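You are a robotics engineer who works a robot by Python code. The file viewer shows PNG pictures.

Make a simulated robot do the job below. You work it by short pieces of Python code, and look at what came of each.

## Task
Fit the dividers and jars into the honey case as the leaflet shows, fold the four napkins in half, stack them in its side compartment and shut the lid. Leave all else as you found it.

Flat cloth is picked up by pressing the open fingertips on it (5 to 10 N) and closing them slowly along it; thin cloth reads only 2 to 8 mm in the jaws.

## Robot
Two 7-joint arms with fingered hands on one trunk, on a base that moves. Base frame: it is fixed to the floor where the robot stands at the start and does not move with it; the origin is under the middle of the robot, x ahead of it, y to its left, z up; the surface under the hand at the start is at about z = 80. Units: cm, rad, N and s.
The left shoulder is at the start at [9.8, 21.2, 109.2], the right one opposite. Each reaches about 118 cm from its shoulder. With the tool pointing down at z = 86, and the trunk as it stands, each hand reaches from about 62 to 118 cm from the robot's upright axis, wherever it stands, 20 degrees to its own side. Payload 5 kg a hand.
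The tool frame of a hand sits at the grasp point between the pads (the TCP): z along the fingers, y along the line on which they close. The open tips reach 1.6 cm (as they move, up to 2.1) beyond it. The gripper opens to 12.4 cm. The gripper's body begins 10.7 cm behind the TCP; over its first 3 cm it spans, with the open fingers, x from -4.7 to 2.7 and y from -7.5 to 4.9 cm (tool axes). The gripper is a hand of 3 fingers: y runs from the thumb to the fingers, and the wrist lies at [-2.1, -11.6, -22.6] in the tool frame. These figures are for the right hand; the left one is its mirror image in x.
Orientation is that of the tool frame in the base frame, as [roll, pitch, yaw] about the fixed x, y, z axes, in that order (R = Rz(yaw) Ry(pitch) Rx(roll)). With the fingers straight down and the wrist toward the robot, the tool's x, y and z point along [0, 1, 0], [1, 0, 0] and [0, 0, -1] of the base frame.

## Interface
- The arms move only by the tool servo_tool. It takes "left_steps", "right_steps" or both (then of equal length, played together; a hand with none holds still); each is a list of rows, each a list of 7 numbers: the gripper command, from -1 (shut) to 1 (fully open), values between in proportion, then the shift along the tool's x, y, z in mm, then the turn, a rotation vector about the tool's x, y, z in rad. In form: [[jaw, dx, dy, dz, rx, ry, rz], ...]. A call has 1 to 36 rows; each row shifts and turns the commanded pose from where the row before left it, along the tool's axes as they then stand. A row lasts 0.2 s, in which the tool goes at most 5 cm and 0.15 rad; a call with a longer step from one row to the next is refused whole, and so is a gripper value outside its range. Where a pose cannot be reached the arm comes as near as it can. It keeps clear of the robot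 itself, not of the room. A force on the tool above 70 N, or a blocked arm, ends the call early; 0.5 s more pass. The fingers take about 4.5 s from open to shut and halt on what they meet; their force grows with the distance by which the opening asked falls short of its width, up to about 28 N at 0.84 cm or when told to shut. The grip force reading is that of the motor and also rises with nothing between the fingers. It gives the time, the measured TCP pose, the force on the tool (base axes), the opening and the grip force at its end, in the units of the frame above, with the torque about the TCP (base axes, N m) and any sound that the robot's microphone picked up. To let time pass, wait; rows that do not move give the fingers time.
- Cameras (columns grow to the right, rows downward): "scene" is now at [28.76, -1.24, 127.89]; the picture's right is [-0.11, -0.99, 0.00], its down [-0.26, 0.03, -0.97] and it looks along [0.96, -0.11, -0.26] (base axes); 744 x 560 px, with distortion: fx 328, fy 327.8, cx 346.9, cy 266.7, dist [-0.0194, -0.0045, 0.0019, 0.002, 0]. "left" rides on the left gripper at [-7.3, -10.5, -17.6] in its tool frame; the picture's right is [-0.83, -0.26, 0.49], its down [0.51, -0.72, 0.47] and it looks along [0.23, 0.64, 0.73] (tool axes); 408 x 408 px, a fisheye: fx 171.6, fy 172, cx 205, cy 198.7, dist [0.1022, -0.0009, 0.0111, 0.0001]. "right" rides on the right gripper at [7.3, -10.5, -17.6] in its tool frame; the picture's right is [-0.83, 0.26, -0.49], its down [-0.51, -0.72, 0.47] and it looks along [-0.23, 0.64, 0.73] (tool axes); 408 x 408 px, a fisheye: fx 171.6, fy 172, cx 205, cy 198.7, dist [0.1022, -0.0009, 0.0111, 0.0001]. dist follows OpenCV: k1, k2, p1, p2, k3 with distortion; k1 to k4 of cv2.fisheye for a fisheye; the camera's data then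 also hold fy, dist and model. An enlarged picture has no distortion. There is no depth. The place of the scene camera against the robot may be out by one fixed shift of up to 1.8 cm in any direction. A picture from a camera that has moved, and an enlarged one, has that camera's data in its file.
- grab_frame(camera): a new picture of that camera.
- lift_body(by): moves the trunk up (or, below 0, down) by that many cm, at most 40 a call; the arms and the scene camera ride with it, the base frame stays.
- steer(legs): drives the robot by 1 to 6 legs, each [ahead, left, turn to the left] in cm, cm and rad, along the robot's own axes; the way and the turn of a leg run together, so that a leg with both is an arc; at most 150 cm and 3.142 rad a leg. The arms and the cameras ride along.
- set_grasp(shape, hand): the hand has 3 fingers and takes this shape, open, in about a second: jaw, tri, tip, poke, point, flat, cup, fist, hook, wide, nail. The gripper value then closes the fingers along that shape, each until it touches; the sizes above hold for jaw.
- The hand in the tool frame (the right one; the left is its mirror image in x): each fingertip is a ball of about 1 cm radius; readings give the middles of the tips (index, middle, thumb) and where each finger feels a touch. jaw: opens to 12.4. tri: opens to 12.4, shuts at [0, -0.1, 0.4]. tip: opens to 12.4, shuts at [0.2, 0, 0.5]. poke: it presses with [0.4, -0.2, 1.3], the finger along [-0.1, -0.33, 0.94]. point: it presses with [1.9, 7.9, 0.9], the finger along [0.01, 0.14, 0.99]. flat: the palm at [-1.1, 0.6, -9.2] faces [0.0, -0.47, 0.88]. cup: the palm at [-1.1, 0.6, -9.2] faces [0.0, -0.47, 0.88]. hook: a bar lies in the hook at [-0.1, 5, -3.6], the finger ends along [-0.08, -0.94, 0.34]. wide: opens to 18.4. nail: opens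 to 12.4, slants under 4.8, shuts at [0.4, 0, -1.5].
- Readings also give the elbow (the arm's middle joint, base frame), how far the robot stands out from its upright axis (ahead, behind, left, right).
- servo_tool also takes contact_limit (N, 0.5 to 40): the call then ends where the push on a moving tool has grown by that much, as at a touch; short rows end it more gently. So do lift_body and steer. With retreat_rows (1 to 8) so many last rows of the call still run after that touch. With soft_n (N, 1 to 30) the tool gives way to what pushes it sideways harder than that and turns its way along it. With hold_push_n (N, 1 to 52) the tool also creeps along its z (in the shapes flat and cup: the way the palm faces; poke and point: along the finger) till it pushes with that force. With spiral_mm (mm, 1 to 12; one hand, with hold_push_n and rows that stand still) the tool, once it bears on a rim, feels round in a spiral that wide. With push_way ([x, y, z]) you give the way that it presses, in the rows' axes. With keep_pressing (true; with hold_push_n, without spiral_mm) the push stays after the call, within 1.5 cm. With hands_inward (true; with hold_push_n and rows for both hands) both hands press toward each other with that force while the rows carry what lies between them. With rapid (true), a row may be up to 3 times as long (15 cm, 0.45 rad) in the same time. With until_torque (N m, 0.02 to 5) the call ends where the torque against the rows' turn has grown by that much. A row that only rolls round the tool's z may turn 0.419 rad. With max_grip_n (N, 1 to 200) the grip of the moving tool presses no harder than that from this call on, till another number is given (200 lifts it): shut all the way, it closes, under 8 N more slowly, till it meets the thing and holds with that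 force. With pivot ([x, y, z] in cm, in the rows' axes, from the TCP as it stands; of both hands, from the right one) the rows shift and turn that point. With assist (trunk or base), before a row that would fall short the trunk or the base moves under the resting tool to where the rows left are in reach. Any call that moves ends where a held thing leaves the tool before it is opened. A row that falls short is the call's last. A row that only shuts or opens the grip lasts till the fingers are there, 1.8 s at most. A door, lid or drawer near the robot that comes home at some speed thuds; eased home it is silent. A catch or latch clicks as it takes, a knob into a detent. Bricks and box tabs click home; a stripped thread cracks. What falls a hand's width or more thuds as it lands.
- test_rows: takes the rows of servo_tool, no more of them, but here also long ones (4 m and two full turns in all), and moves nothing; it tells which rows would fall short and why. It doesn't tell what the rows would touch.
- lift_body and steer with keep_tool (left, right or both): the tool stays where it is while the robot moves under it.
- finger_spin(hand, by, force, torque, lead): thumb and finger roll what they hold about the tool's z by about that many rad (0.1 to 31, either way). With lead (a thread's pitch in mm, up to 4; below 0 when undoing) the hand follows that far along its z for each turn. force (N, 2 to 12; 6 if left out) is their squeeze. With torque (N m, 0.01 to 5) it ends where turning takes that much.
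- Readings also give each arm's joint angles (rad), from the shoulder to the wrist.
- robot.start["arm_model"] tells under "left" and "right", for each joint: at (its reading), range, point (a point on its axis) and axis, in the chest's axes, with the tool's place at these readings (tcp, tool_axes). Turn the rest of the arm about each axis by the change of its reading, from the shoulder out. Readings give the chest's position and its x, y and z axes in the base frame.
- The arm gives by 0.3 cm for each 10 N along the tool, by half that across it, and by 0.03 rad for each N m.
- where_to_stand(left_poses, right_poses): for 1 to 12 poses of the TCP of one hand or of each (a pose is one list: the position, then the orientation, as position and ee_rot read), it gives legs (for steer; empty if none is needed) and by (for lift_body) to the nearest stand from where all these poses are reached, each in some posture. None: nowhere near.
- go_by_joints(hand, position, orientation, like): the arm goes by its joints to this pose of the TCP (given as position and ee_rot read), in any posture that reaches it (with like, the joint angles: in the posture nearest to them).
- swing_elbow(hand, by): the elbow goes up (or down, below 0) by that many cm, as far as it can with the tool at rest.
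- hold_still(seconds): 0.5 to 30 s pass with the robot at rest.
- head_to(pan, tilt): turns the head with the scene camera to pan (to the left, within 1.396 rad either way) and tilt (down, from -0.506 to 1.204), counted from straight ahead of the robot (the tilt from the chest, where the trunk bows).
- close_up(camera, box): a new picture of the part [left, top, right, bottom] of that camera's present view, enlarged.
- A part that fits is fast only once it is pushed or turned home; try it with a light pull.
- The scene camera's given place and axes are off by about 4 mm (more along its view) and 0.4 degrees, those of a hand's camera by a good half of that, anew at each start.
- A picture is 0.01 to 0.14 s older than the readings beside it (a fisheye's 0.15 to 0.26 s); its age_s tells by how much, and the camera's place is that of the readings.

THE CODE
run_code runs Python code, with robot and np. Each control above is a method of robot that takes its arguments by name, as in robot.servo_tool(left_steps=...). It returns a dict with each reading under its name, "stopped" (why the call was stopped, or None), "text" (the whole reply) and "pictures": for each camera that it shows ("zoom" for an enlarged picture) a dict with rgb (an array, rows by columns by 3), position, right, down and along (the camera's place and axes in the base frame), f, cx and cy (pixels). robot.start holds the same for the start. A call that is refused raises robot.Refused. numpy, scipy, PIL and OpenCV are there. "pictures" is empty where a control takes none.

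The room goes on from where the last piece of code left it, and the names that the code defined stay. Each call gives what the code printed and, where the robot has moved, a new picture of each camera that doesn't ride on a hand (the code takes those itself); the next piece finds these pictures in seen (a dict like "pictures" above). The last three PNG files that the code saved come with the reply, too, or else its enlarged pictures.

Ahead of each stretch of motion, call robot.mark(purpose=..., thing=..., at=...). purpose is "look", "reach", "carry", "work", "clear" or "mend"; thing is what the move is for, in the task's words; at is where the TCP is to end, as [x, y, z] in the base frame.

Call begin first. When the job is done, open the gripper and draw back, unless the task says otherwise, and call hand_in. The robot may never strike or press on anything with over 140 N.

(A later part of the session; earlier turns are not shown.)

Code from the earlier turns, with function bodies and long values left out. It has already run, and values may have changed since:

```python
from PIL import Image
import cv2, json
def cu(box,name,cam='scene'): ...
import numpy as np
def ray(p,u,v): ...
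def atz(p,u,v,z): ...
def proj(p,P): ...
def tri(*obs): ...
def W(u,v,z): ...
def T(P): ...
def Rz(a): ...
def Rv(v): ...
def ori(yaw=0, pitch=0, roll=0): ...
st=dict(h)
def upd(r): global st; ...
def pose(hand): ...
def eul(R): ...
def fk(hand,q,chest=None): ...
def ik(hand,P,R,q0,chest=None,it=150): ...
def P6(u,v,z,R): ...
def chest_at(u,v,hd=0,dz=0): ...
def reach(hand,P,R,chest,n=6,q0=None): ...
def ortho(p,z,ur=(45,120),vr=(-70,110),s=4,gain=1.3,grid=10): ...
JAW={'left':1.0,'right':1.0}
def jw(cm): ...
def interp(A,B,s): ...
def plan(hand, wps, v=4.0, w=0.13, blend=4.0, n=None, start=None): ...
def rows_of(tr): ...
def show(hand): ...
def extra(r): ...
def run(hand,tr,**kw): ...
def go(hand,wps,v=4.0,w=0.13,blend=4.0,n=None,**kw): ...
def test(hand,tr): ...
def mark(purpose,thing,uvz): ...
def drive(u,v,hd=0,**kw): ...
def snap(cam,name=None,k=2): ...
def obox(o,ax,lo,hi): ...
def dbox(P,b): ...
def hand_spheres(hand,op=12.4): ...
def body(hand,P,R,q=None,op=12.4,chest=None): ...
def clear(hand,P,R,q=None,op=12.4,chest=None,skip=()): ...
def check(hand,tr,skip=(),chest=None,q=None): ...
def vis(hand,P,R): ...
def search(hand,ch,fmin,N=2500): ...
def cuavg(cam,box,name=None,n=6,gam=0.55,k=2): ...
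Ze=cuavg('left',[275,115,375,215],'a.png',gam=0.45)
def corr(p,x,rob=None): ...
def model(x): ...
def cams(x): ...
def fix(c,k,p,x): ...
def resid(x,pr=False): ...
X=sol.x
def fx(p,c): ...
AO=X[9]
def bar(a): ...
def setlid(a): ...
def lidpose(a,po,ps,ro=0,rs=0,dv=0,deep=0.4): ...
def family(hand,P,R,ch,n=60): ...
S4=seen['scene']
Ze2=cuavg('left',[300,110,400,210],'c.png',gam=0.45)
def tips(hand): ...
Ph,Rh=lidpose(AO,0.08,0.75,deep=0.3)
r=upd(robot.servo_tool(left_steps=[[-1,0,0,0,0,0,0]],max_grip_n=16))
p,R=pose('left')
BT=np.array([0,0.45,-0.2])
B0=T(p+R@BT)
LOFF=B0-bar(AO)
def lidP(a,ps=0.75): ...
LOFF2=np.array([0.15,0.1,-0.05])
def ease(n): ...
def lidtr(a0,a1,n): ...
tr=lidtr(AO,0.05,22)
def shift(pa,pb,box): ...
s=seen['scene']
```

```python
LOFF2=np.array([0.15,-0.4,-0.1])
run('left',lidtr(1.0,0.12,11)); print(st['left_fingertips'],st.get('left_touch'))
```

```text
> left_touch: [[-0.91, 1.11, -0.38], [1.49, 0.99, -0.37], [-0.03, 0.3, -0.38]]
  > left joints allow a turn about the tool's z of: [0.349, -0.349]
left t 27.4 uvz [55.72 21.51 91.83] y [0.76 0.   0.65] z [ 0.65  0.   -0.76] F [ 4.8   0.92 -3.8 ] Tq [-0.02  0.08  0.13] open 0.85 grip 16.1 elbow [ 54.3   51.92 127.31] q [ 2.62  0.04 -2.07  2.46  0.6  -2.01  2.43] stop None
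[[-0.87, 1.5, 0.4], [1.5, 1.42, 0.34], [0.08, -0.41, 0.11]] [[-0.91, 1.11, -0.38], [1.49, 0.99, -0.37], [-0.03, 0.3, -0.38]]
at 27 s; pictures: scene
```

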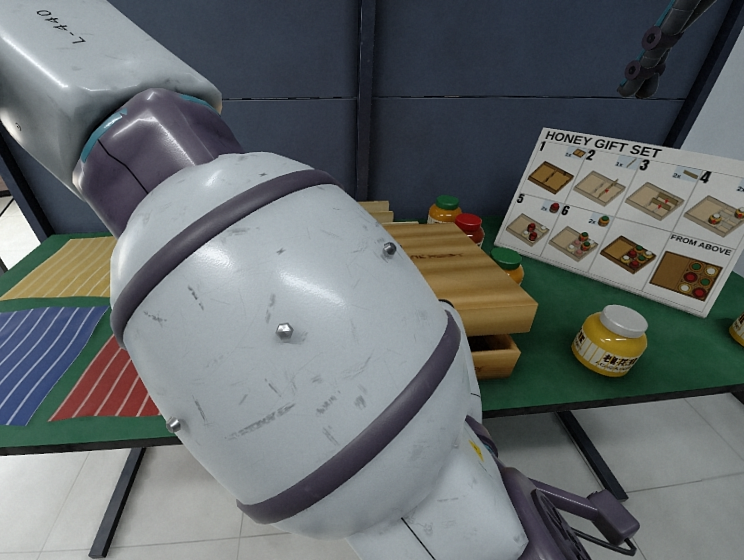

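```python
LOFF2=np.array([0.35,-0.4,-0.1])
run('left',lidtr(0.12,0.012,4)); print(st['left_fingertips'],st.get('left_touch'))
R4=snap('right','r.png'); L4=snap('left','l.png')
c=proj(R4,[W(100,21,85)])[0]; print(c)
Kr=cuavg('right',[c[0]-45,c[1]-45,c[0]+45,c[1]+45],'a.png',n=4,gam=0.6)
```

```text
> left_touch: [[-0.92, 1.1, -0.4], [1.58, 1.08, -0.29], [0.04, 0.22, -0.47]]
  > left joints allow a turn about the tool's z of: [0.349, -0.349]
left t 28.5 uvz [55.18 21.39 88.13] y [0.74 0.01 0.67] z [ 0.67  0.   -0.74] F [ 5.08  1.56 -2.9 ] Tq [-0.05  0.04  0.04] open 0.78 grip 15.9 elbow [ 53.42  46.21 127.99] q [ 2.65 -0.08 -2.19  2.44  0.62 -2.01  2.62] stop None
[[-0.82, 1.52, 0.37], [1.5, 1.42, 0.34], [0.14, -0.33, 0.13]] [[-0.92, 1.1, -0.4], [1.58, 1.08, -0.29], [0.04, 0.22, -0.47]]
[136.08 148.5 ]
at 29 s; pictures: scene, r.png, l.png, a.png
```

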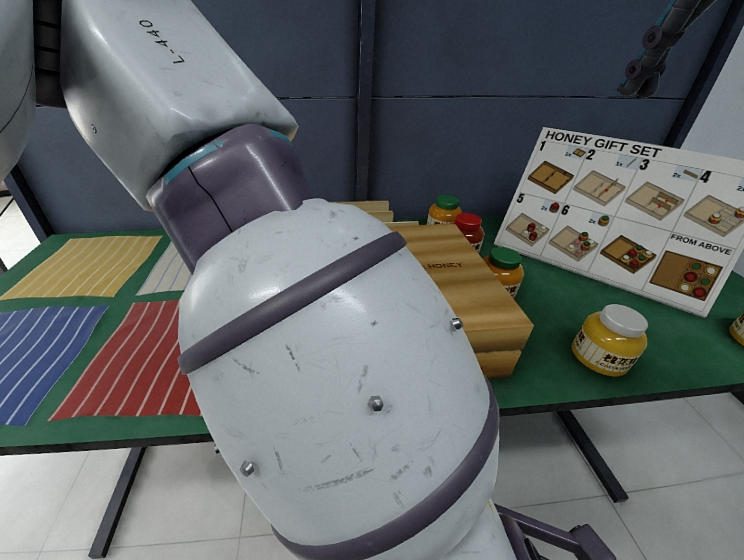

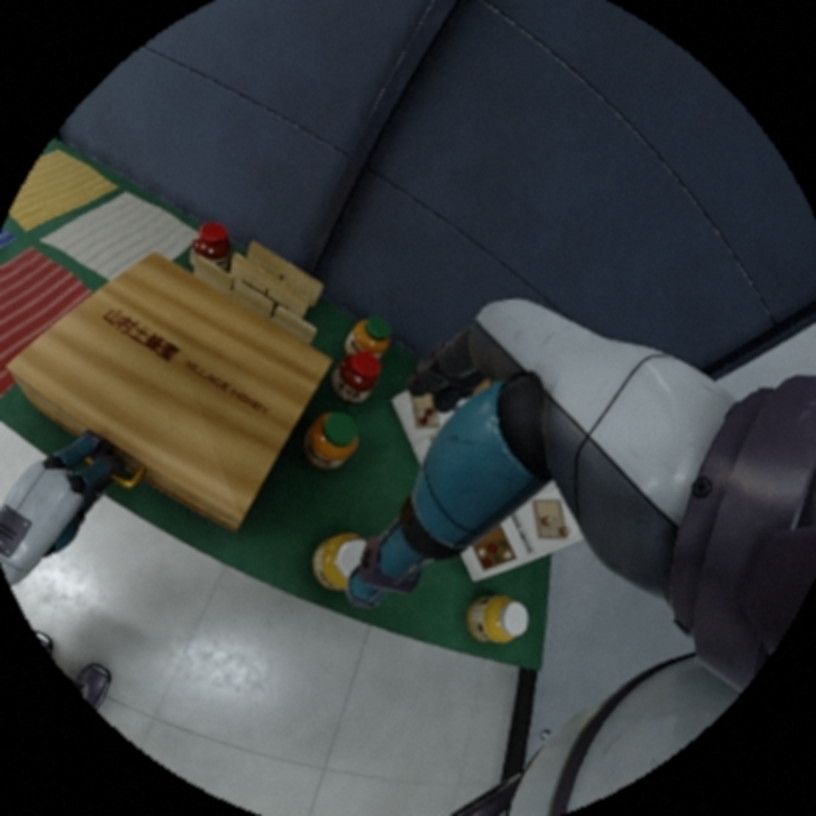

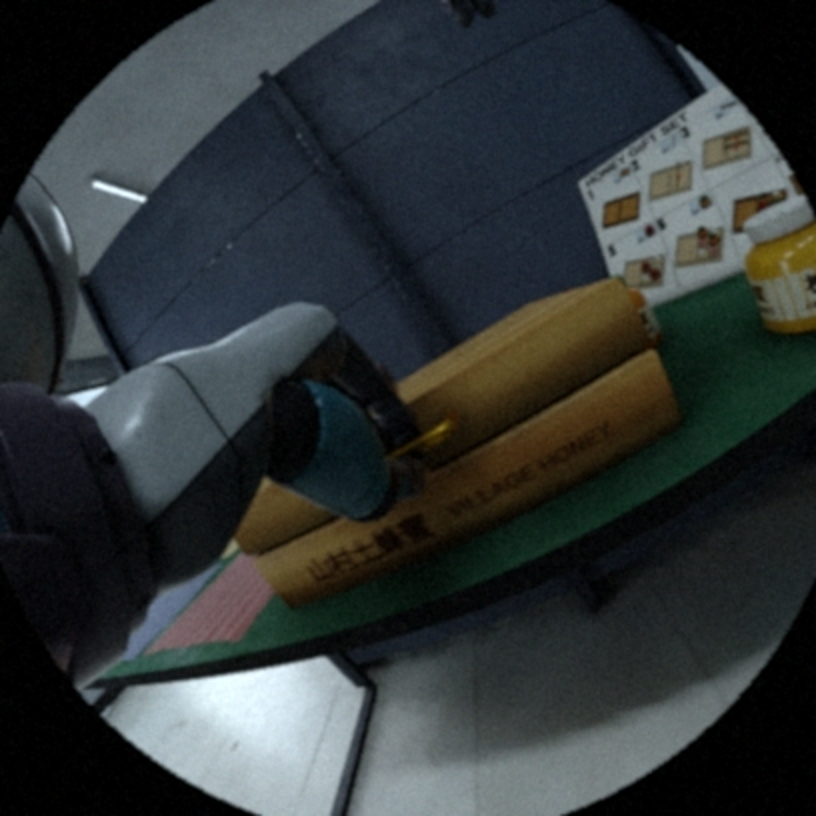

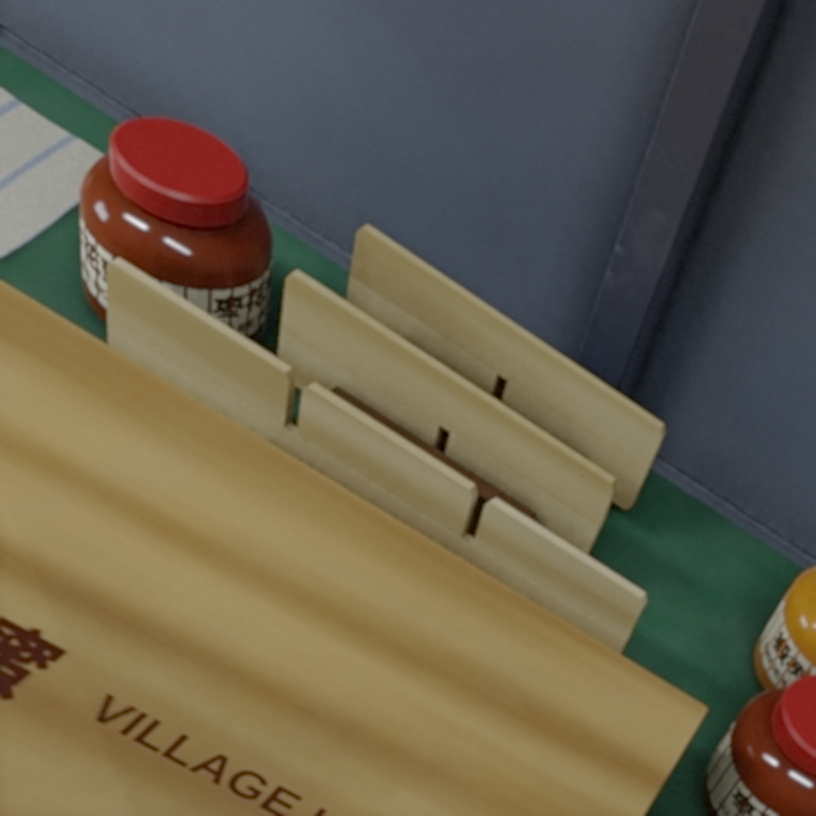

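```python
kr=fx(Kr,'r'); ze=fix('l',2,Ze,X); ze2=fix('l',2,Ze2,X)
def tt(n,*o):
    a,e=tri(*o); print(n,T(a),e); return T(a)
tt('rear L',(kr,366,227),(ze,220,321),(ze2,249,337)); tt('rear R',(kr,664,428),(ze,579,224),(ze2,527,260)); tt('mid L',(kr,295,272),(ze,281,443),(ze2,301,430))
tt('red2 cap',(kr,179,160),(ze,137,447),(ze2,190,434))
Ks=cuavg('scene',[335,180,435,245],'a.png',n=1,gam=0.7,k=1)
for z in(85.5,86,86.5):
  print(z,[T(atz(kr,u,v,z))[:2] for u,v in[(118,260),(302,377),(487,493),(645,598),(295,272),(614,482),(366,227),(664,428)]])
Image.fromarray(ortho(kr,86,ur=(88,114),vr=(0,46),s=18,gain=1,grid=5)).save('b.png')
```

```text
rear L [107.63  31.8   88.46] [0.09, 0.14, 0.12]
rear R [107.32  13.39  88.53] [0.21, 0.12, 0.13]
mid L [101.56  31.89  88.51] [0.1, 0.05, 0.08]
red2 cap [102.95  38.86  89.41] [0.11, 0.12, 0.0]
85.5 [array([98.45, 38.88]), array([98.25, 29.2 ]), array([98.13, 18.81]), array([97.65,  9.11]), array([104.63,  33.67]), array([104.16,  14.27]), array([111.01,  33.53]), array([110.57,  14.08])]
86 [array([97.98, 38.54]), array([97.78, 28.95]), array([97.66, 18.65]), array([97.18,  9.05]), array([104.1 ,  33.38]), array([103.63,  14.15]), array([110.42,  33.23]), array([109.98,  13.97])]
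86.5 [array([97.5 , 38.19]), array([97.31, 28.69]), array([97.19, 18.5 ]), array([96.72,  8.98]), array([103.57,  33.08]), array([103.1 ,  14.04]), array([109.83,  32.93]), array([109.39,  13.86])]
at 29 s; pictures: a.png, b.png
```

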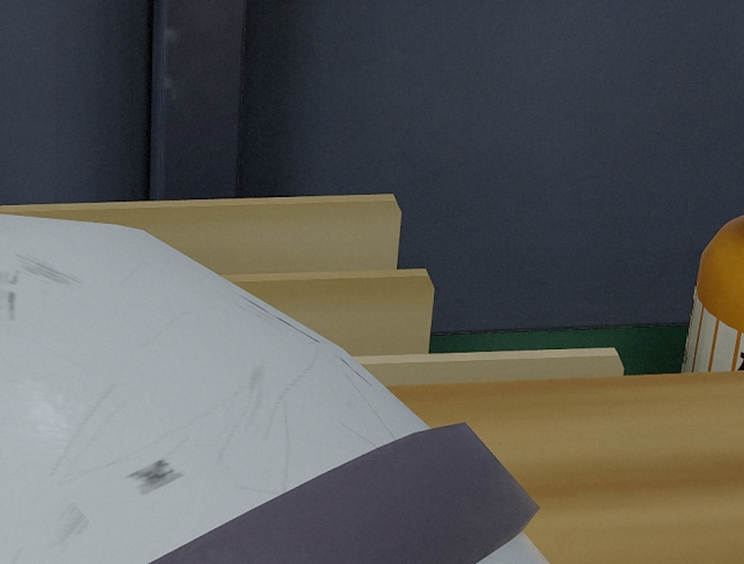

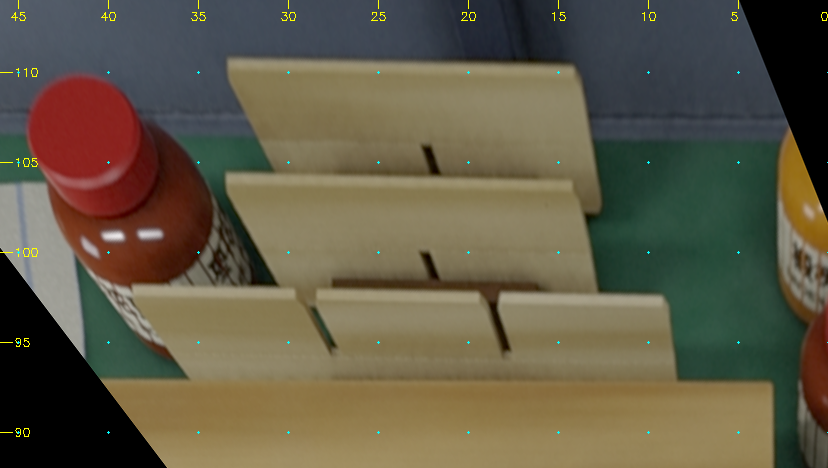

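```python
ks=fx(Ks,'s')
tt('long R',(kr,645,597),(ks,616,350)); tt('mid R',(kr,614,481),(ks,427,270)); tt('rear R',(kr,664,427),(ks,394,196))
for z in (88.5,):  print(z,[T(atz(kr,u,v,z))[:2] for u,v in[(118,260),(302,377),(487,493),(645,598),(295,272),(614,482),(366,227),(664,428)]])
print(T(atz(ze,141,637,80.3)),T(atz(ze2,167,593,80.3)))
setlid(0.012)
R_=ori(0,-0.05)
tr=plan('right',[((80,12,108),None,jw(7)),((95.3,22,94),R_,jw(3.5))],blend=10)
check('right',tr); test('right',tr)
```

```text
long R [94.34  8.65 89.05] [0.06, 0.06]
mid R [100.31  13.43  89.13] [0.08, 0.08]
rear R [106.46  13.3   89.  ] [0.06, 0.06]
88.5 [array([95.61, 36.8 ]), array([95.42, 27.67]), array([95.31, 17.88]), array([94.85,  8.73]), array([101.44,  31.89]), array([100.99,  13.59]), array([107.45,  31.75]), array([107.04,  13.42])]
[95.7  35.84 80.3 ] [95.61 35.32 80.3 ]
15 rows; ik err 0.03 {'lid': 3.5} q [ 1.95  0.43 -0.97  1.36 -2.33  1.55 -2.44]
15 rows
every row is in reach
right fingertips at the last pose, as now bent (base frame): [[103.7, -16.1, 93.4], [102.8, -18.4, 93.3], [90.0, -11.7, 94.3]]
at 29 s; pictures: scene
```

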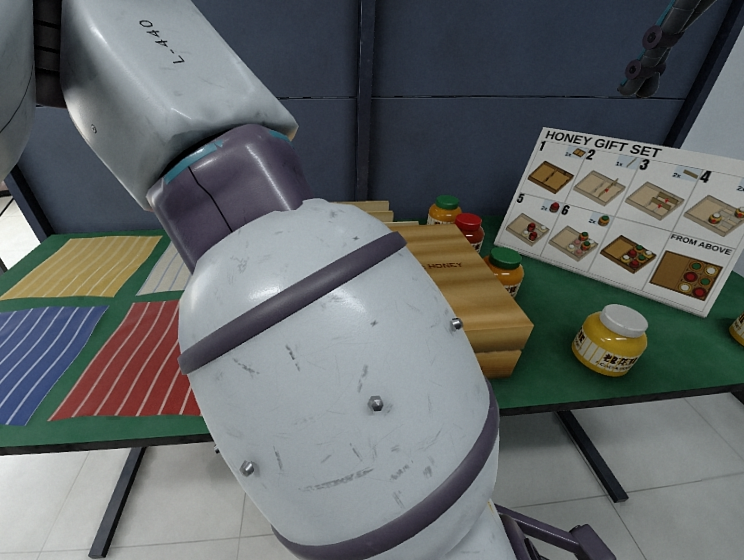

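```python
R_=ori(-0.02,0)
tr=plan('right',[((82,14,107),None,jw(6.5)),((95.3,22.9,92.5),R_,jw(3.0))],blend=10)
check('right',tr)
mark('reach','long divider',(95.3,22.9,92.5))
run('right',tr); show('left'); print(st['right_fingertips'])
R5=snap('right','r.png')
B1=cuavg('right',[60,150,260,350],'a.png',n=3,gam=0.7)
B2=cuavg('scene',[335,150,435,235],'b.png',n=1,gam=0.7,k=1)
```

```text
15 rows; ik err 0.04 {'lid': 2.6, 'w1': 5.6} q [ 1.92  0.44 -0.99  1.41 -2.38  1.51 -2.38]
  > left_touch: [[-0.87, 1.02, -0.39], [1.47, 0.96, -0.34], [-0.04, 0.29, -0.53]]
  > right joints allow a turn about the tool's z of: [1.92, -0.524]
right t 32.1 uvz [95.32 22.92 92.56] y [ 1.   -0.01  0.  ] z [ 0. -0. -1.] F [-0.15 -0.17  0.2 ] Tq [ 0.02 -0.01  0.  ] open 3.03 grip 0.1 elbow [ 53.22  -8.84 103.01] q [ 2.03  0.49 -1.16  1.41 -2.27  1.43 -2.31] stop None
left t 32.1 uvz [55.2  21.41 88.1 ] y [0.74 0.01 0.67] z [ 0.67  0.   -0.74] F [ 5.07  2.42 -3.1 ] Tq [-0.07  0.02  0.02] open 0.61 grip 16.2 elbow [ 53.43  46.21 127.9 ] q [ 2.65 -0.08 -2.19  2.44  0.62 -2.01  2.61] stop None
[[0.92, 2.38, 0.53], [-1.62, 2.5, 0.5], [0.01, -2.57, 0.37]]
at 32 s; pictures: scene, r.png, a.png, b.png
```

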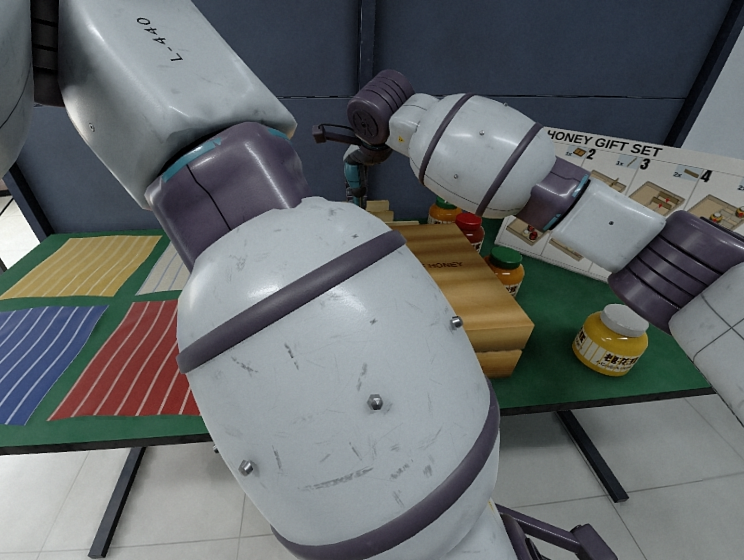

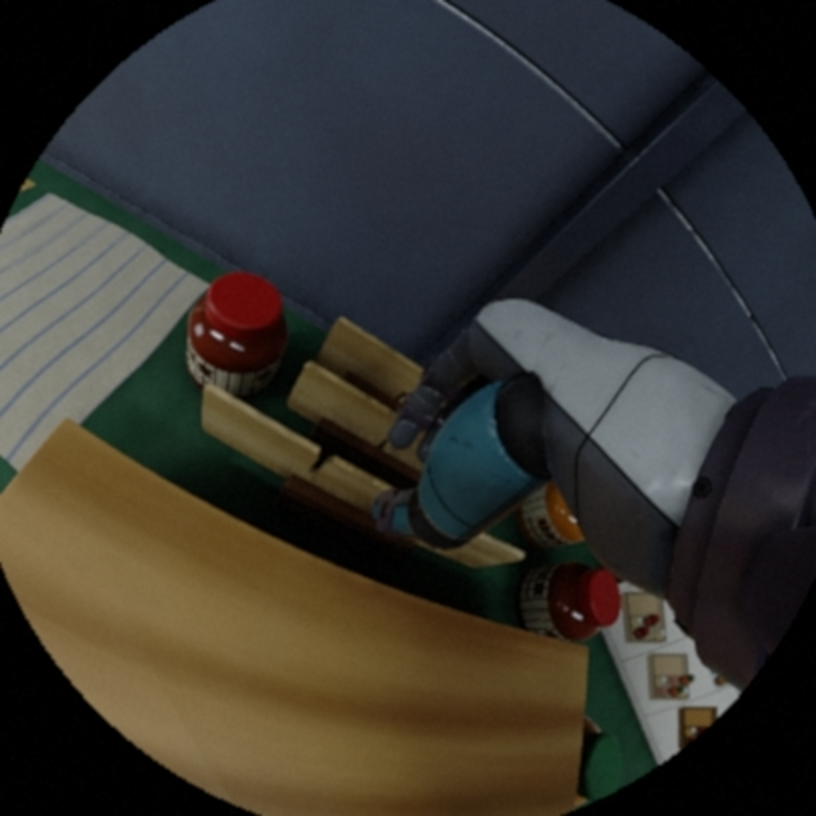

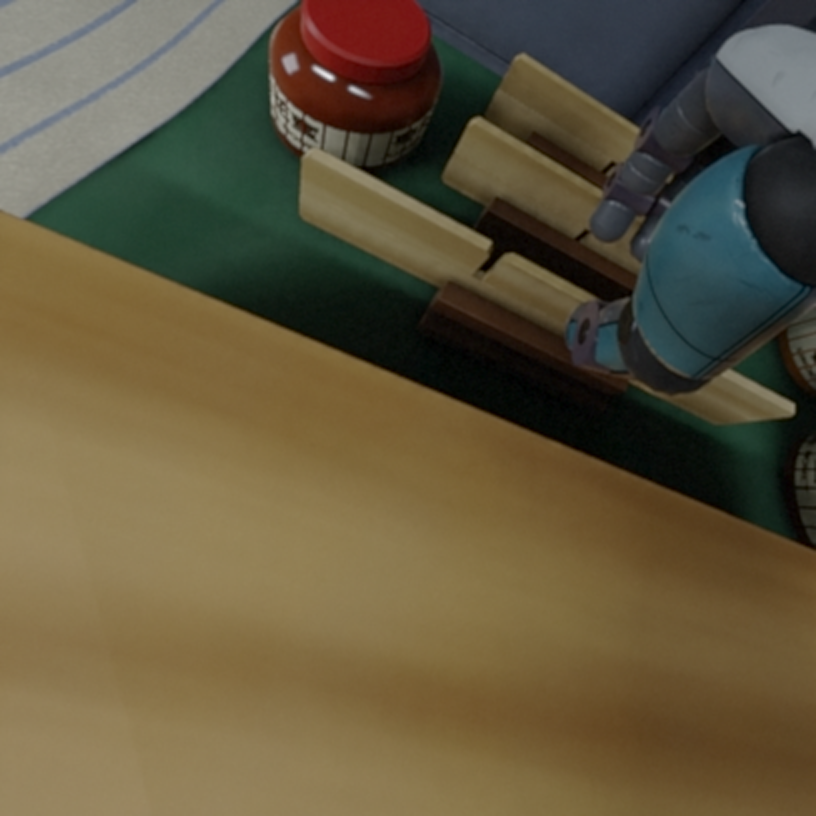

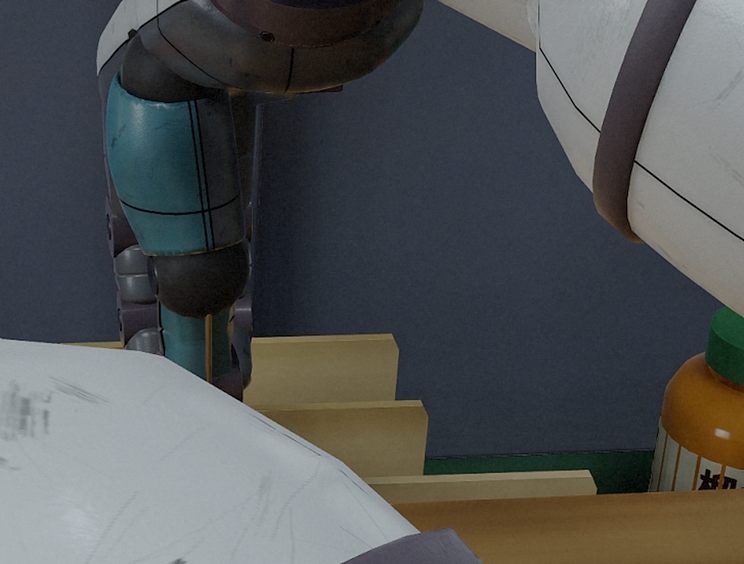

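```python
b1=fx(B1,'r')
for z in(88.3,88.6,89): print(z,[T(atz(b1,u,v,z))[:2] for u,v in[(313,151),(499,248),(794,406),(477,119),(523,55)]])
tt('long L',(b1,313,151),(kr,118,260)); tt('long R',(b1,794,406),(kr,645,597)); tt('mid L',(b1,477,119),(kr,295,272),(ze,281,443));tt('rear L',(b1,523,55),(kr,366,227),(ze,220,321))
print(proj(b1,tips('right')),proj(B1,tips('right')))
```

```text
88.3 [array([95.53, 36.67]), array([95.47, 27.65]), array([95.12,  8.75]), array([101.53,  31.75]), array([107.66,  31.57])]
88.6 [array([95.38, 36.59]), array([95.32, 27.69]), array([94.98,  9.05]), array([101.3 ,  31.73]), array([107.34,  31.55])]
89 [array([95.18, 36.47]), array([95.13, 27.74]), array([94.79,  9.46]), array([100.99,  31.7 ]), array([106.92,  31.53])]
long L [95.21 36.5  88.93] [0.01, 0.01]
long R [95.11  8.78 88.32] [0.01, 0.01]
mid L [101.54  31.84  88.41] [0.11, 0.1, 0.09]
rear L [107.73  31.72  88.3 ] [0.15, 0.15, 0.09]
[[616.59 217.92]
 [661.25 241.23]
 [604.69 322.9 ]] [[614.62 221.13]
 [658.88 243.86]
 [602.82 325.19]]
at 32 s; pictures: none, as the robot has not moved
```

```python
R_=ori(-0.014,0)
mark('reach','long divider',(95.2,22.9,86.6))
go('right',[((95.22,22.9,86.6),R_,jw(2.4))],v=1.8,contact_limit=6)
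def shut(hand,n=28,rows=1,**kw):
    r=upd(robot.servo_tool(**{hand+'_steps':[[-1,0,0,0,0,0,0]]*rows},max_grip_n=n,**kw)); JAW[hand]=-1; extra(r); show(hand); print(st[hand+'_fingertips']); return r
shut('right',22)
B3=cuavg('right',[85,160,285,320],'a.png',n=3,gam=0.7)
```

```text
> left_touch: [[-0.95, 1.08, -0.46], [1.49, 0.92, -0.29], [-0.08, 0.27, -0.53]]
  > right joints allow a turn about the tool's z of: [1.92, -0.524]
right t 35.4 uvz [95.18 22.96 86.53] y [ 1.   -0.02 -0.  ] z [-0. -0. -1.] F [ 0.17 -0.15  0.  ] Tq [0.03 0.02 0.02] open 2.48 grip 0.0 elbow [ 52.55  -9.35 100.32] q [ 1.97  0.5  -1.2   1.42 -2.31  1.37 -2.27] stop None
  > left_mean force: [6.41, -0.26, -3.17]
  > left_touch: [[-0.96, 1.05, -0.46], [1.54, 0.87, -0.34], [-0.1, 0.25, -0.46]]
  > right_mean force: [0.37, -0.36, 0.31]
  > right_touch: [[0.96, 0.29, 0.49], [-1.67, 0.28, 0.47], [0.0, -0.17, 0.33]]
  > right joints allow a turn about the tool's z of: [1.92, -0.524]
right t 37.0 uvz [95.19 22.97 86.57] y [ 1.   -0.02  0.  ] z [ 0. -0. -1.] F [ 1.26 -0.47  0.  ] Tq [-0.03 -0.01  0.04] open 0.0 grip 21.4 elbow [ 52.55  -9.35 100.32] q [ 1.97  0.5  -1.2   1.42 -2.31  1.38 -2.27] stop None
[[0.94, 1.0, 0.5], [-1.56, 1.01, 0.58], [-0.07, -0.99, 0.38]]
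at 37 s; pictures: scene, a.png
```

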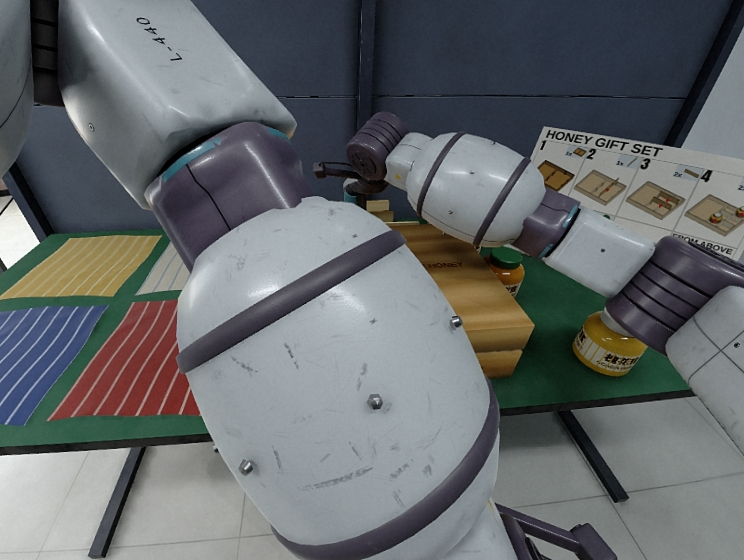

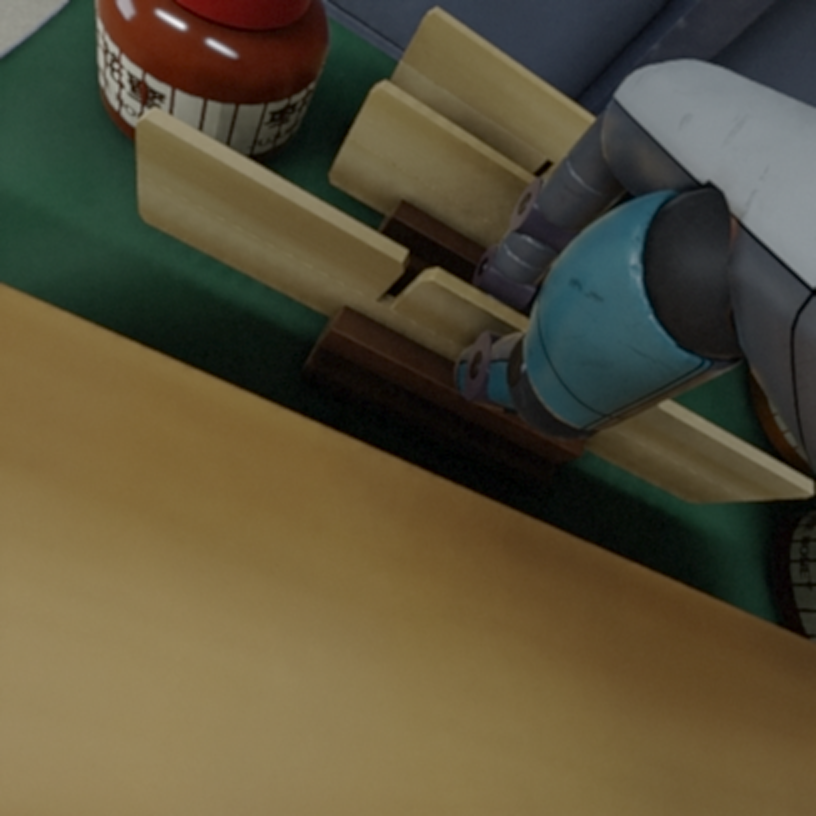

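```python
for sg in(1,-1):
    setlid(0.012)
    tr=plan('right',[((95.2,22.9,100),None),((80,2,102),ori(sg*0.9)),((73.4,-8,101),ori(sg*1.571))],blend=6)
    q=check('right',tr); 
    tr2=plan('right',[((73.4,12.6,99),None),((73.4,12.6,86.6),None)],start=tr[-1]); setlid(AO); q=check('right',tr2,q=q); print(T(fk('right',q)[2][3]))
    test('right',tr+tr2[1:])
setlid(0.012)
```

```text
17 rows; ik err 38.73 {'lid': 1.6, 'case': 4.2, 'table': 5.2} q [ 2.97  1.15 -2.32  2.16 -1.83  0.73 -3.  ]
10 rows; ik err 38.73 {'case': -1.0, 'table': 5.2} q [ 2.97  0.76 -2.57  2.16 -1.82  0.31 -3.  ]
[ 37.97 -20.76 131.94]
27 rows
right hand would fall short: row 9, 10, 11, 12, 13, 14, 15, 16, 17, 19, 20, 21, 22, 23 (row 9: joint 7 at its end (1 is at the shoulder); short by 2.0 cm and 0.07 rad; another posture of the arm reaches the last pose; with assist the robot looks for a place from which the rows are in reach)
right fingertips at the last pose, as now bent (base frame): [[72.4, -13.9, 86.1], [74.7, -14.8, 86.1], [72.5, -16.1, 86.2]]
17 rows; ik err 0.03 {'lid': 1.6, 'case': 4.2, 'table': 5.2} q [ 2.7   0.93 -1.93  1.78 -1.76  2.01 -0.88]
10 rows; ik err 0.03 {'case': -1.0, 'table': 5.2} q [ 2.51  0.59 -1.97  1.8  -1.64  1.89 -0.44]
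[ 50.04 -13.08 120.27]
27 rows
every row is in reach
right fingertips at the last pose, as now bent (base frame): [[73.4, -16.4, 86.1], [71.0, -15.5, 86.1], [73.2, -14.2, 86.2]]
at 37 s; pictures: scene
```

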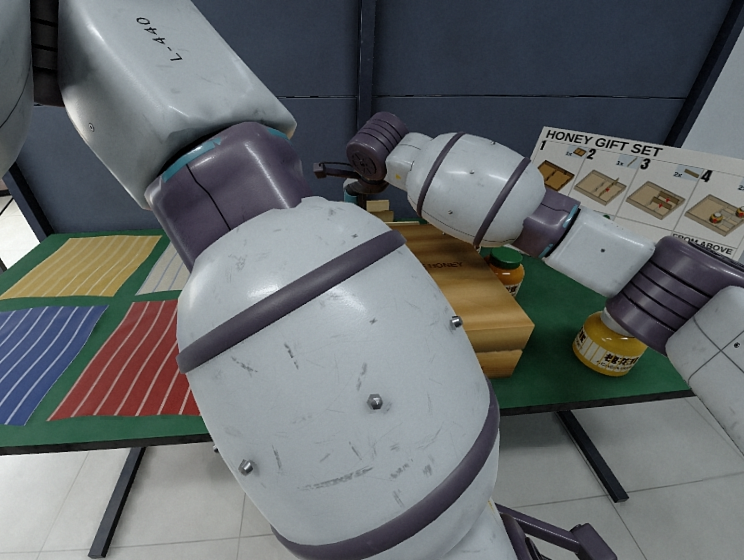

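```python
mark('carry','long divider',(95.2,22.9,99))
go('right',[((95.2,22.9,99),None)],v=2.5)
print(st['right_fingertips'])
B4=cuavg('right',[85,150,295,320],'a.png',n=3,gam=0.7)
B5=cuavg('scene',[285,130,455,245],'b.png',n=1,gam=0.7,k=1)
```

```text
> left_touch: [[-0.92, 0.95, -0.44], [1.47, 0.83, -0.32], [-0.07, 0.17, -0.48]]
  > right_touch: [[1.01, 0.39, 0.49], [-1.5, 0.3, 0.47], [0.01, -0.21, 0.41]]
  > right joints allow a turn about the tool's z of: [1.92, -0.524]
right t 38.9 uvz [95.21 22.8  99.06] y [ 1.   -0.02 -0.  ] z [-0.    0.01 -1.  ] F [ 0.37 -0.39 -0.6 ] Tq [0.06 0.06 0.05] open 0.0 grip 21.8 elbow [ 53.72  -8.23 106.39] q [ 2.1   0.47 -1.13  1.38 -2.22  1.5  -2.33] stop None
[[0.96, 1.0, 0.5], [-1.51, 1.09, 0.5], [0.11, -0.98, 0.45]]
at 39 s; pictures: scene, a.png, b.png
```

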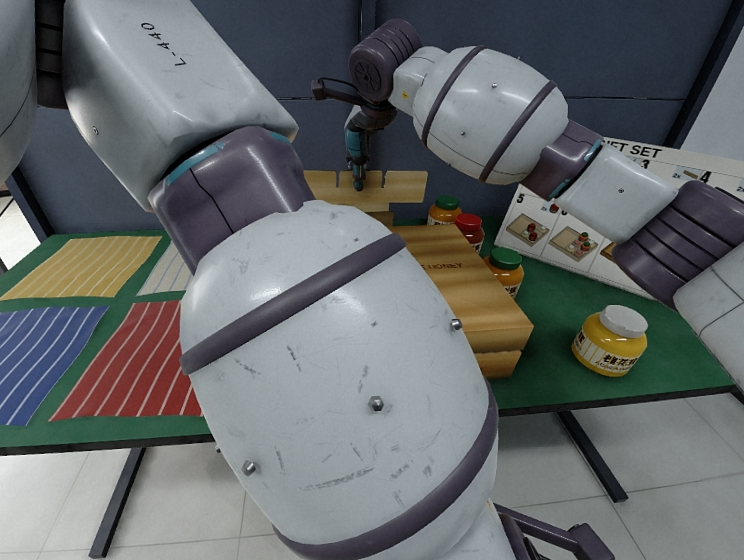

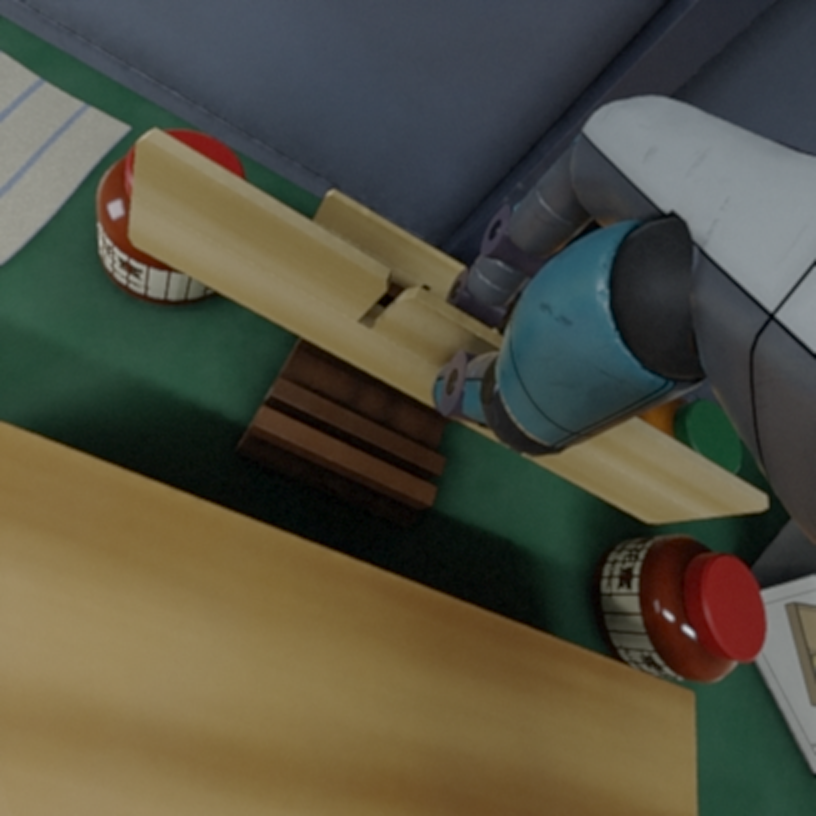

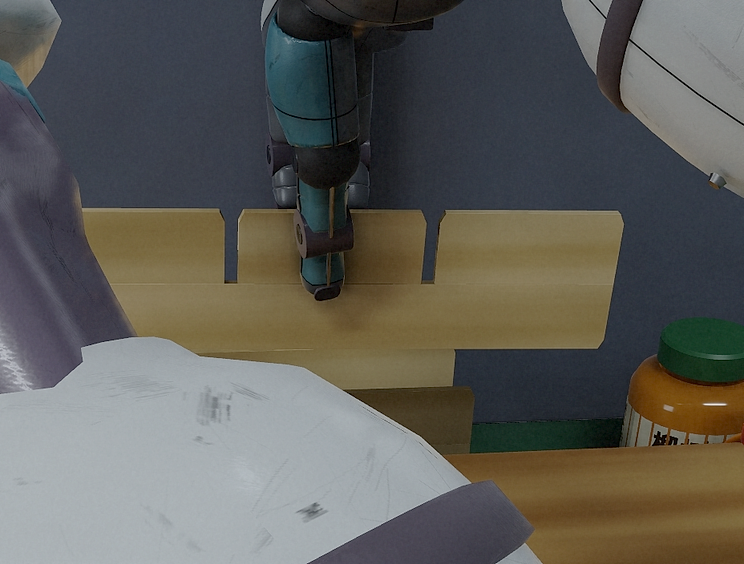

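```python
def run2(trl,trr,dl=0,dr=0,**kw):
    rl=[[JAW['left']]+[0]*6]*dl+rows_of(trl); rr=[[JAW['right']]+[0]*6]*dr+rows_of(trr); n=max(len(rl),len(rr))
    rl+=[[rl[-1][0]]+[0]*6]*(n-len(rl)); rr+=[[rr[-1][0]]+[0]*6]*(n-len(rr))
    for i in range(0,n,36):
        r=upd(robot.servo_tool(left_steps=rl[i:i+36],right_steps=rr[i:i+36],**kw)); extra(r); JAW['left']=rl[i:i+36][-1][0]; JAW['right']=rr[i:i+36][-1][0]
        if r['stopped']: break
    show('left'); show('right'); return r
PB5=(fx(B5,'s'),fx(B4,'r'),pose('right'))
trr=plan('right',[((85,4,101.5),ori(-0.35)),((76,-14,101),ori(-0.8))],blend=8)
check('right',trr)
LOFF2=np.array([0.45,-0.4,-0.1])
trl=lidtr(0.012,AO-0.01,19)
mark('work','lid',T(trl[-1][0]))
run2(trl,trr,dl=len(trr)-4); setlid(AO); print(st['left_fingertips'])
```

```text
12 rows; ik err 0.03 {} q [ 2.01  1.13 -1.02  1.86 -2.22  1.84 -1.86]
  > left_touch: [[-0.89, 0.85, -0.43], [1.47, 0.88, -0.36], [-0.1, 0.14, -0.47]]
  > right_touch: [[0.85, 0.2, 0.52], [-1.52, 0.32, 0.49], [-0.02, -0.2, 0.35]]
  > left joints allow a turn about the tool's z of: [1.047, -0.698]
  > right joints allow a turn about the tool's z of: [3.84, -1.047]
left t 45.0 uvz [ 99.35  21.23 118.01] y [ 1.   -0.    0.08] z [ 0.08  0.   -1.  ] F [ -2.97  -0.09 -10.8 ] Tq [0.05 0.04 0.06] open 0.48 grip 15.9 elbow [ 54.65  51.84 126.3 ] q [ 2.56  0.05 -1.52  0.83  1.28 -1.35  0.8 ] stop None
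right t 45.0 uvz [ 76.08 -14.1  101.05] y [ 0.7  -0.71  0.  ] z [ 0. -0. -1.] F [-0.04 -0.45 -0.6 ] Tq [ 0.07 -0.02  0.03] open 0.0 grip 22.2 elbow [ 33.07 -31.16 106.81] q [ 2.01  1.13 -1.02  1.85 -2.21  1.84 -1.86] stop None
[[-0.9, 1.18, 0.34], [1.67, 1.21, 0.25], [0.02, -0.33, 0.19]]
at 45 s; pictures: scene
```

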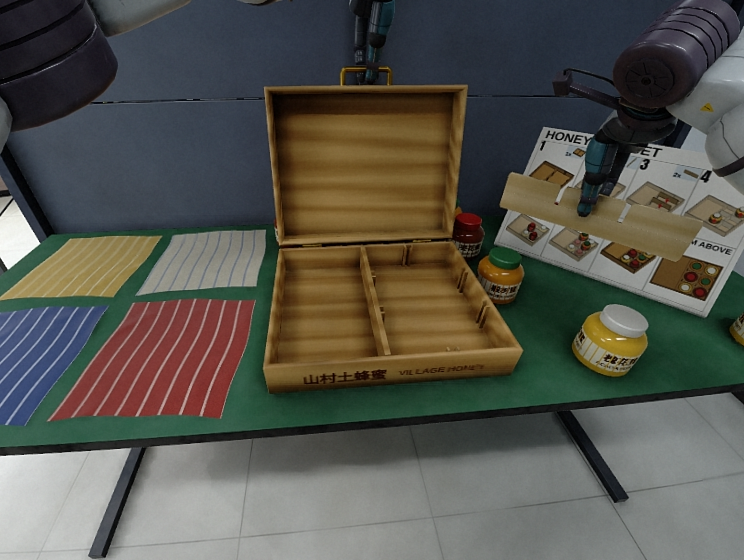

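```python
s=seen['scene']
for n,b in dict(FL=(250,350,300,400),FR=(480,330,530,385),BL=(265,225,300,290),lidTL=(255,80,290,120),lidTR=(435,75,475,120),jar=(570,300,650,380),nap=(130,290,200,330)).items():
    try: print(n,shift(S4,s,b))
    except Exception as e: print(n,'fail')
A1=cuavg('scene',[318,30,418,110],'a.png',n=1,gam=0.7,k=1)
A2=cuavg('left',[150,170,290,310],'b.png',n=3,gam=0.7)
```

```text
FL [ 3.31 -1.83]
FR [ 2.84 -1.32]
BL [ 1.87 -3.59]
lidTL [ 1.05 -5.66]
lidTR [ 4.4  -5.66]
jar [0.52 0.2 ]
nap [-0.32 -0.15]
at 45 s; pictures: a.png, b.png
```

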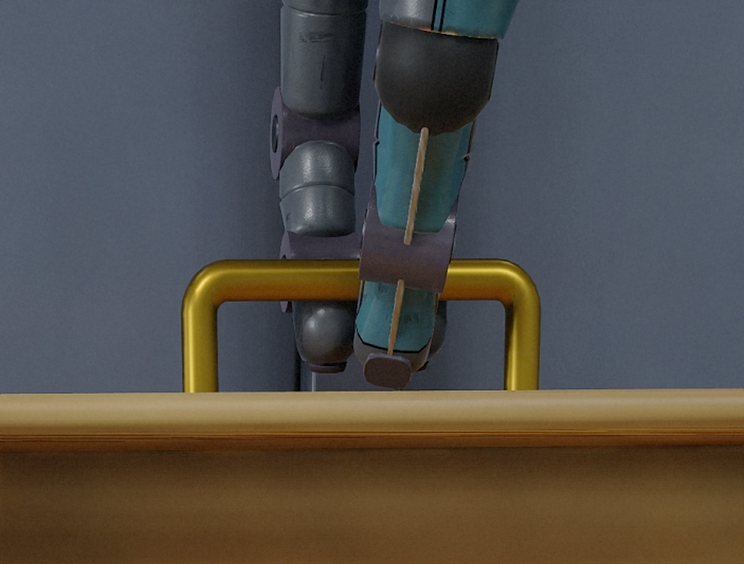

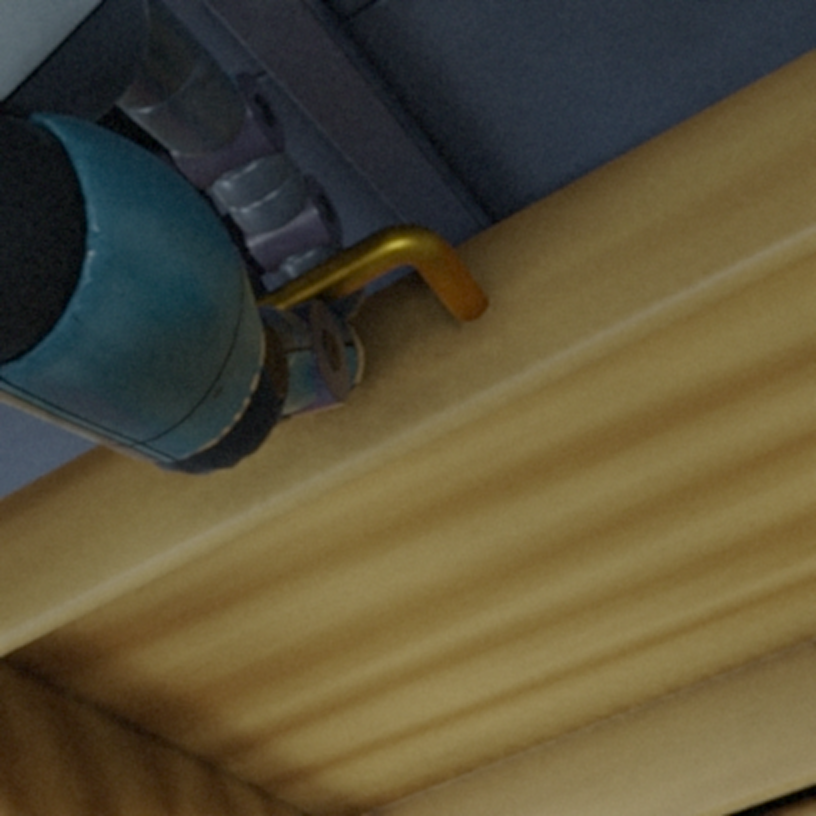

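```python
p=T(pose('left')[0]); tgt=p+[0.7,0.1,-1.1]
mark('mend','honey case',tgt)
go('left',[(tgt,None)],n=3); print(st['left_fingertips'])
s=snap('scene')
for n,b in dict(FL=(250,350,300,400),FR=(480,330,530,385),BL=(265,225,300,290),lidTL=(255,80,290,120),lidTR=(435,75,475,120),jar=(570,300,650,380),nap=(130,290,200,330)).items():
    try: print(n,shift(S4,s,b))
    except Exception as e: print(n,'fail')
```

```text
> left_touch: [[-0.89, 0.9, -0.41], [1.51, 0.8, -0.42], [-0.18, 0.2, -0.46]]
  > right_touch: [[0.83, 0.3, 0.45], [-1.49, 0.29, 0.48], [0.05, -0.24, 0.44]]
  > left joints allow a turn about the tool's z of: [1.047, -0.698]
left t 46.2 uvz [100.03  21.26 117.1 ] y [ 1.   -0.    0.09] z [ 0.09  0.   -1.  ] F [-2.68 -0.84 -8.1 ] Tq [0.07 0.06 0.06] open 0.44 grip 16.2 elbow [ 54.85  51.6  125.81] q [ 2.55  0.05 -1.53  0.82  1.27 -1.33  0.8 ] stop None
[[-0.9, 1.18, 0.34], [1.67, 1.21, 0.25], [-0.13, -0.42, 0.17]]
FL [ 3.51 -2.53]
FR [ 1.88 -2.22]
BL [ 2.15 -1.17]
lidTL [ 1.61 -1.11]
lidTR [ 2.27 -1.17]
jar [0.31 0.21]
nap [-0.26 -0.07]
at 46 s; pictures: scene
```

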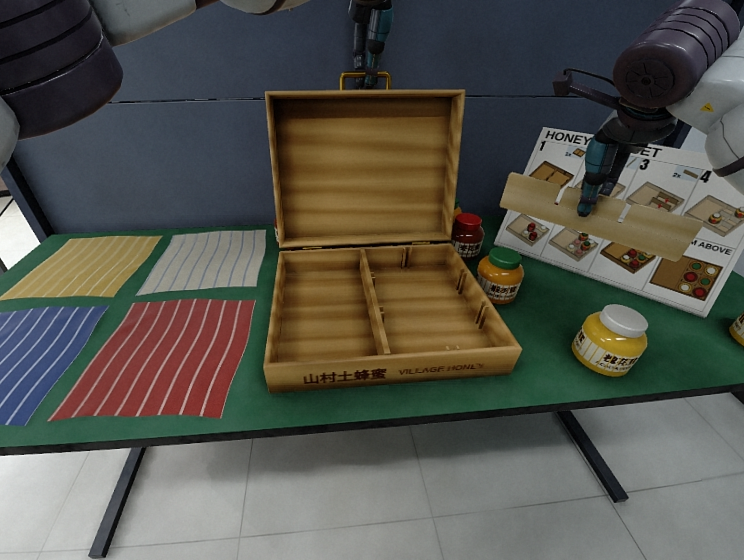

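```python
p=T(pose('left')[0]); tgt=p+[-0.1,0.0,-0.45]
go('left',[(tgt,None)],n=2); print(st['left_fingertips'])
s=snap('scene')
for n,b in dict(FL=(250,350,300,400),FR=(480,330,530,385),BL=(265,225,300,290),lidTL=(255,80,290,120),lidTR=(435,75,475,120)).items():
    print(n,shift(S4,s,b))
G1=cuavg('scene',[340,235,500,375],'a.png',n=2,gam=0.6,k=1)
G2=cuavg('scene',[385,240,425,275],'b.png',n=2,gam=0.6,k=1)
G3=cuavg('scene',[425,330,480,370],'c.png',n=2,gam=0.6,k=1)
```

```text
> left_touch: [[-0.79, 0.82, -0.45], -, [-0.21, 0.31, -0.44]]
  > right_touch: [[0.77, 0.26, 0.42], [-1.46, 0.32, 0.49], [-0.02, -0.2, 0.5]]
  > left joints allow a turn about the tool's z of: [1.047, -0.698]
left t 47.0 uvz [ 99.94  21.3  116.84] y [ 1.   -0.    0.09] z [ 0.09  0.   -1.  ] F [ 0.81 -0.43 -1.3 ] Tq [-0.    0.01  0.04] open 0.44 grip 15.8 elbow [ 54.87  51.82 125.6 ] q [ 2.54  0.05 -1.53  0.83  1.26 -1.33  0.81] stop None
[[-0.91, 1.1, 0.25], [1.6, 1.12, 0.24], [-0.01, -0.31, 0.05]]
FL [ 3.68 -2.68]
FR [ 1.8  -2.23]
BL [ 2.27 -1.05]
lidTL [ 1.89 -0.79]
lidTR [ 2.24 -0.81]
at 47 s; pictures: scene, a.png, b.png, c.png
```

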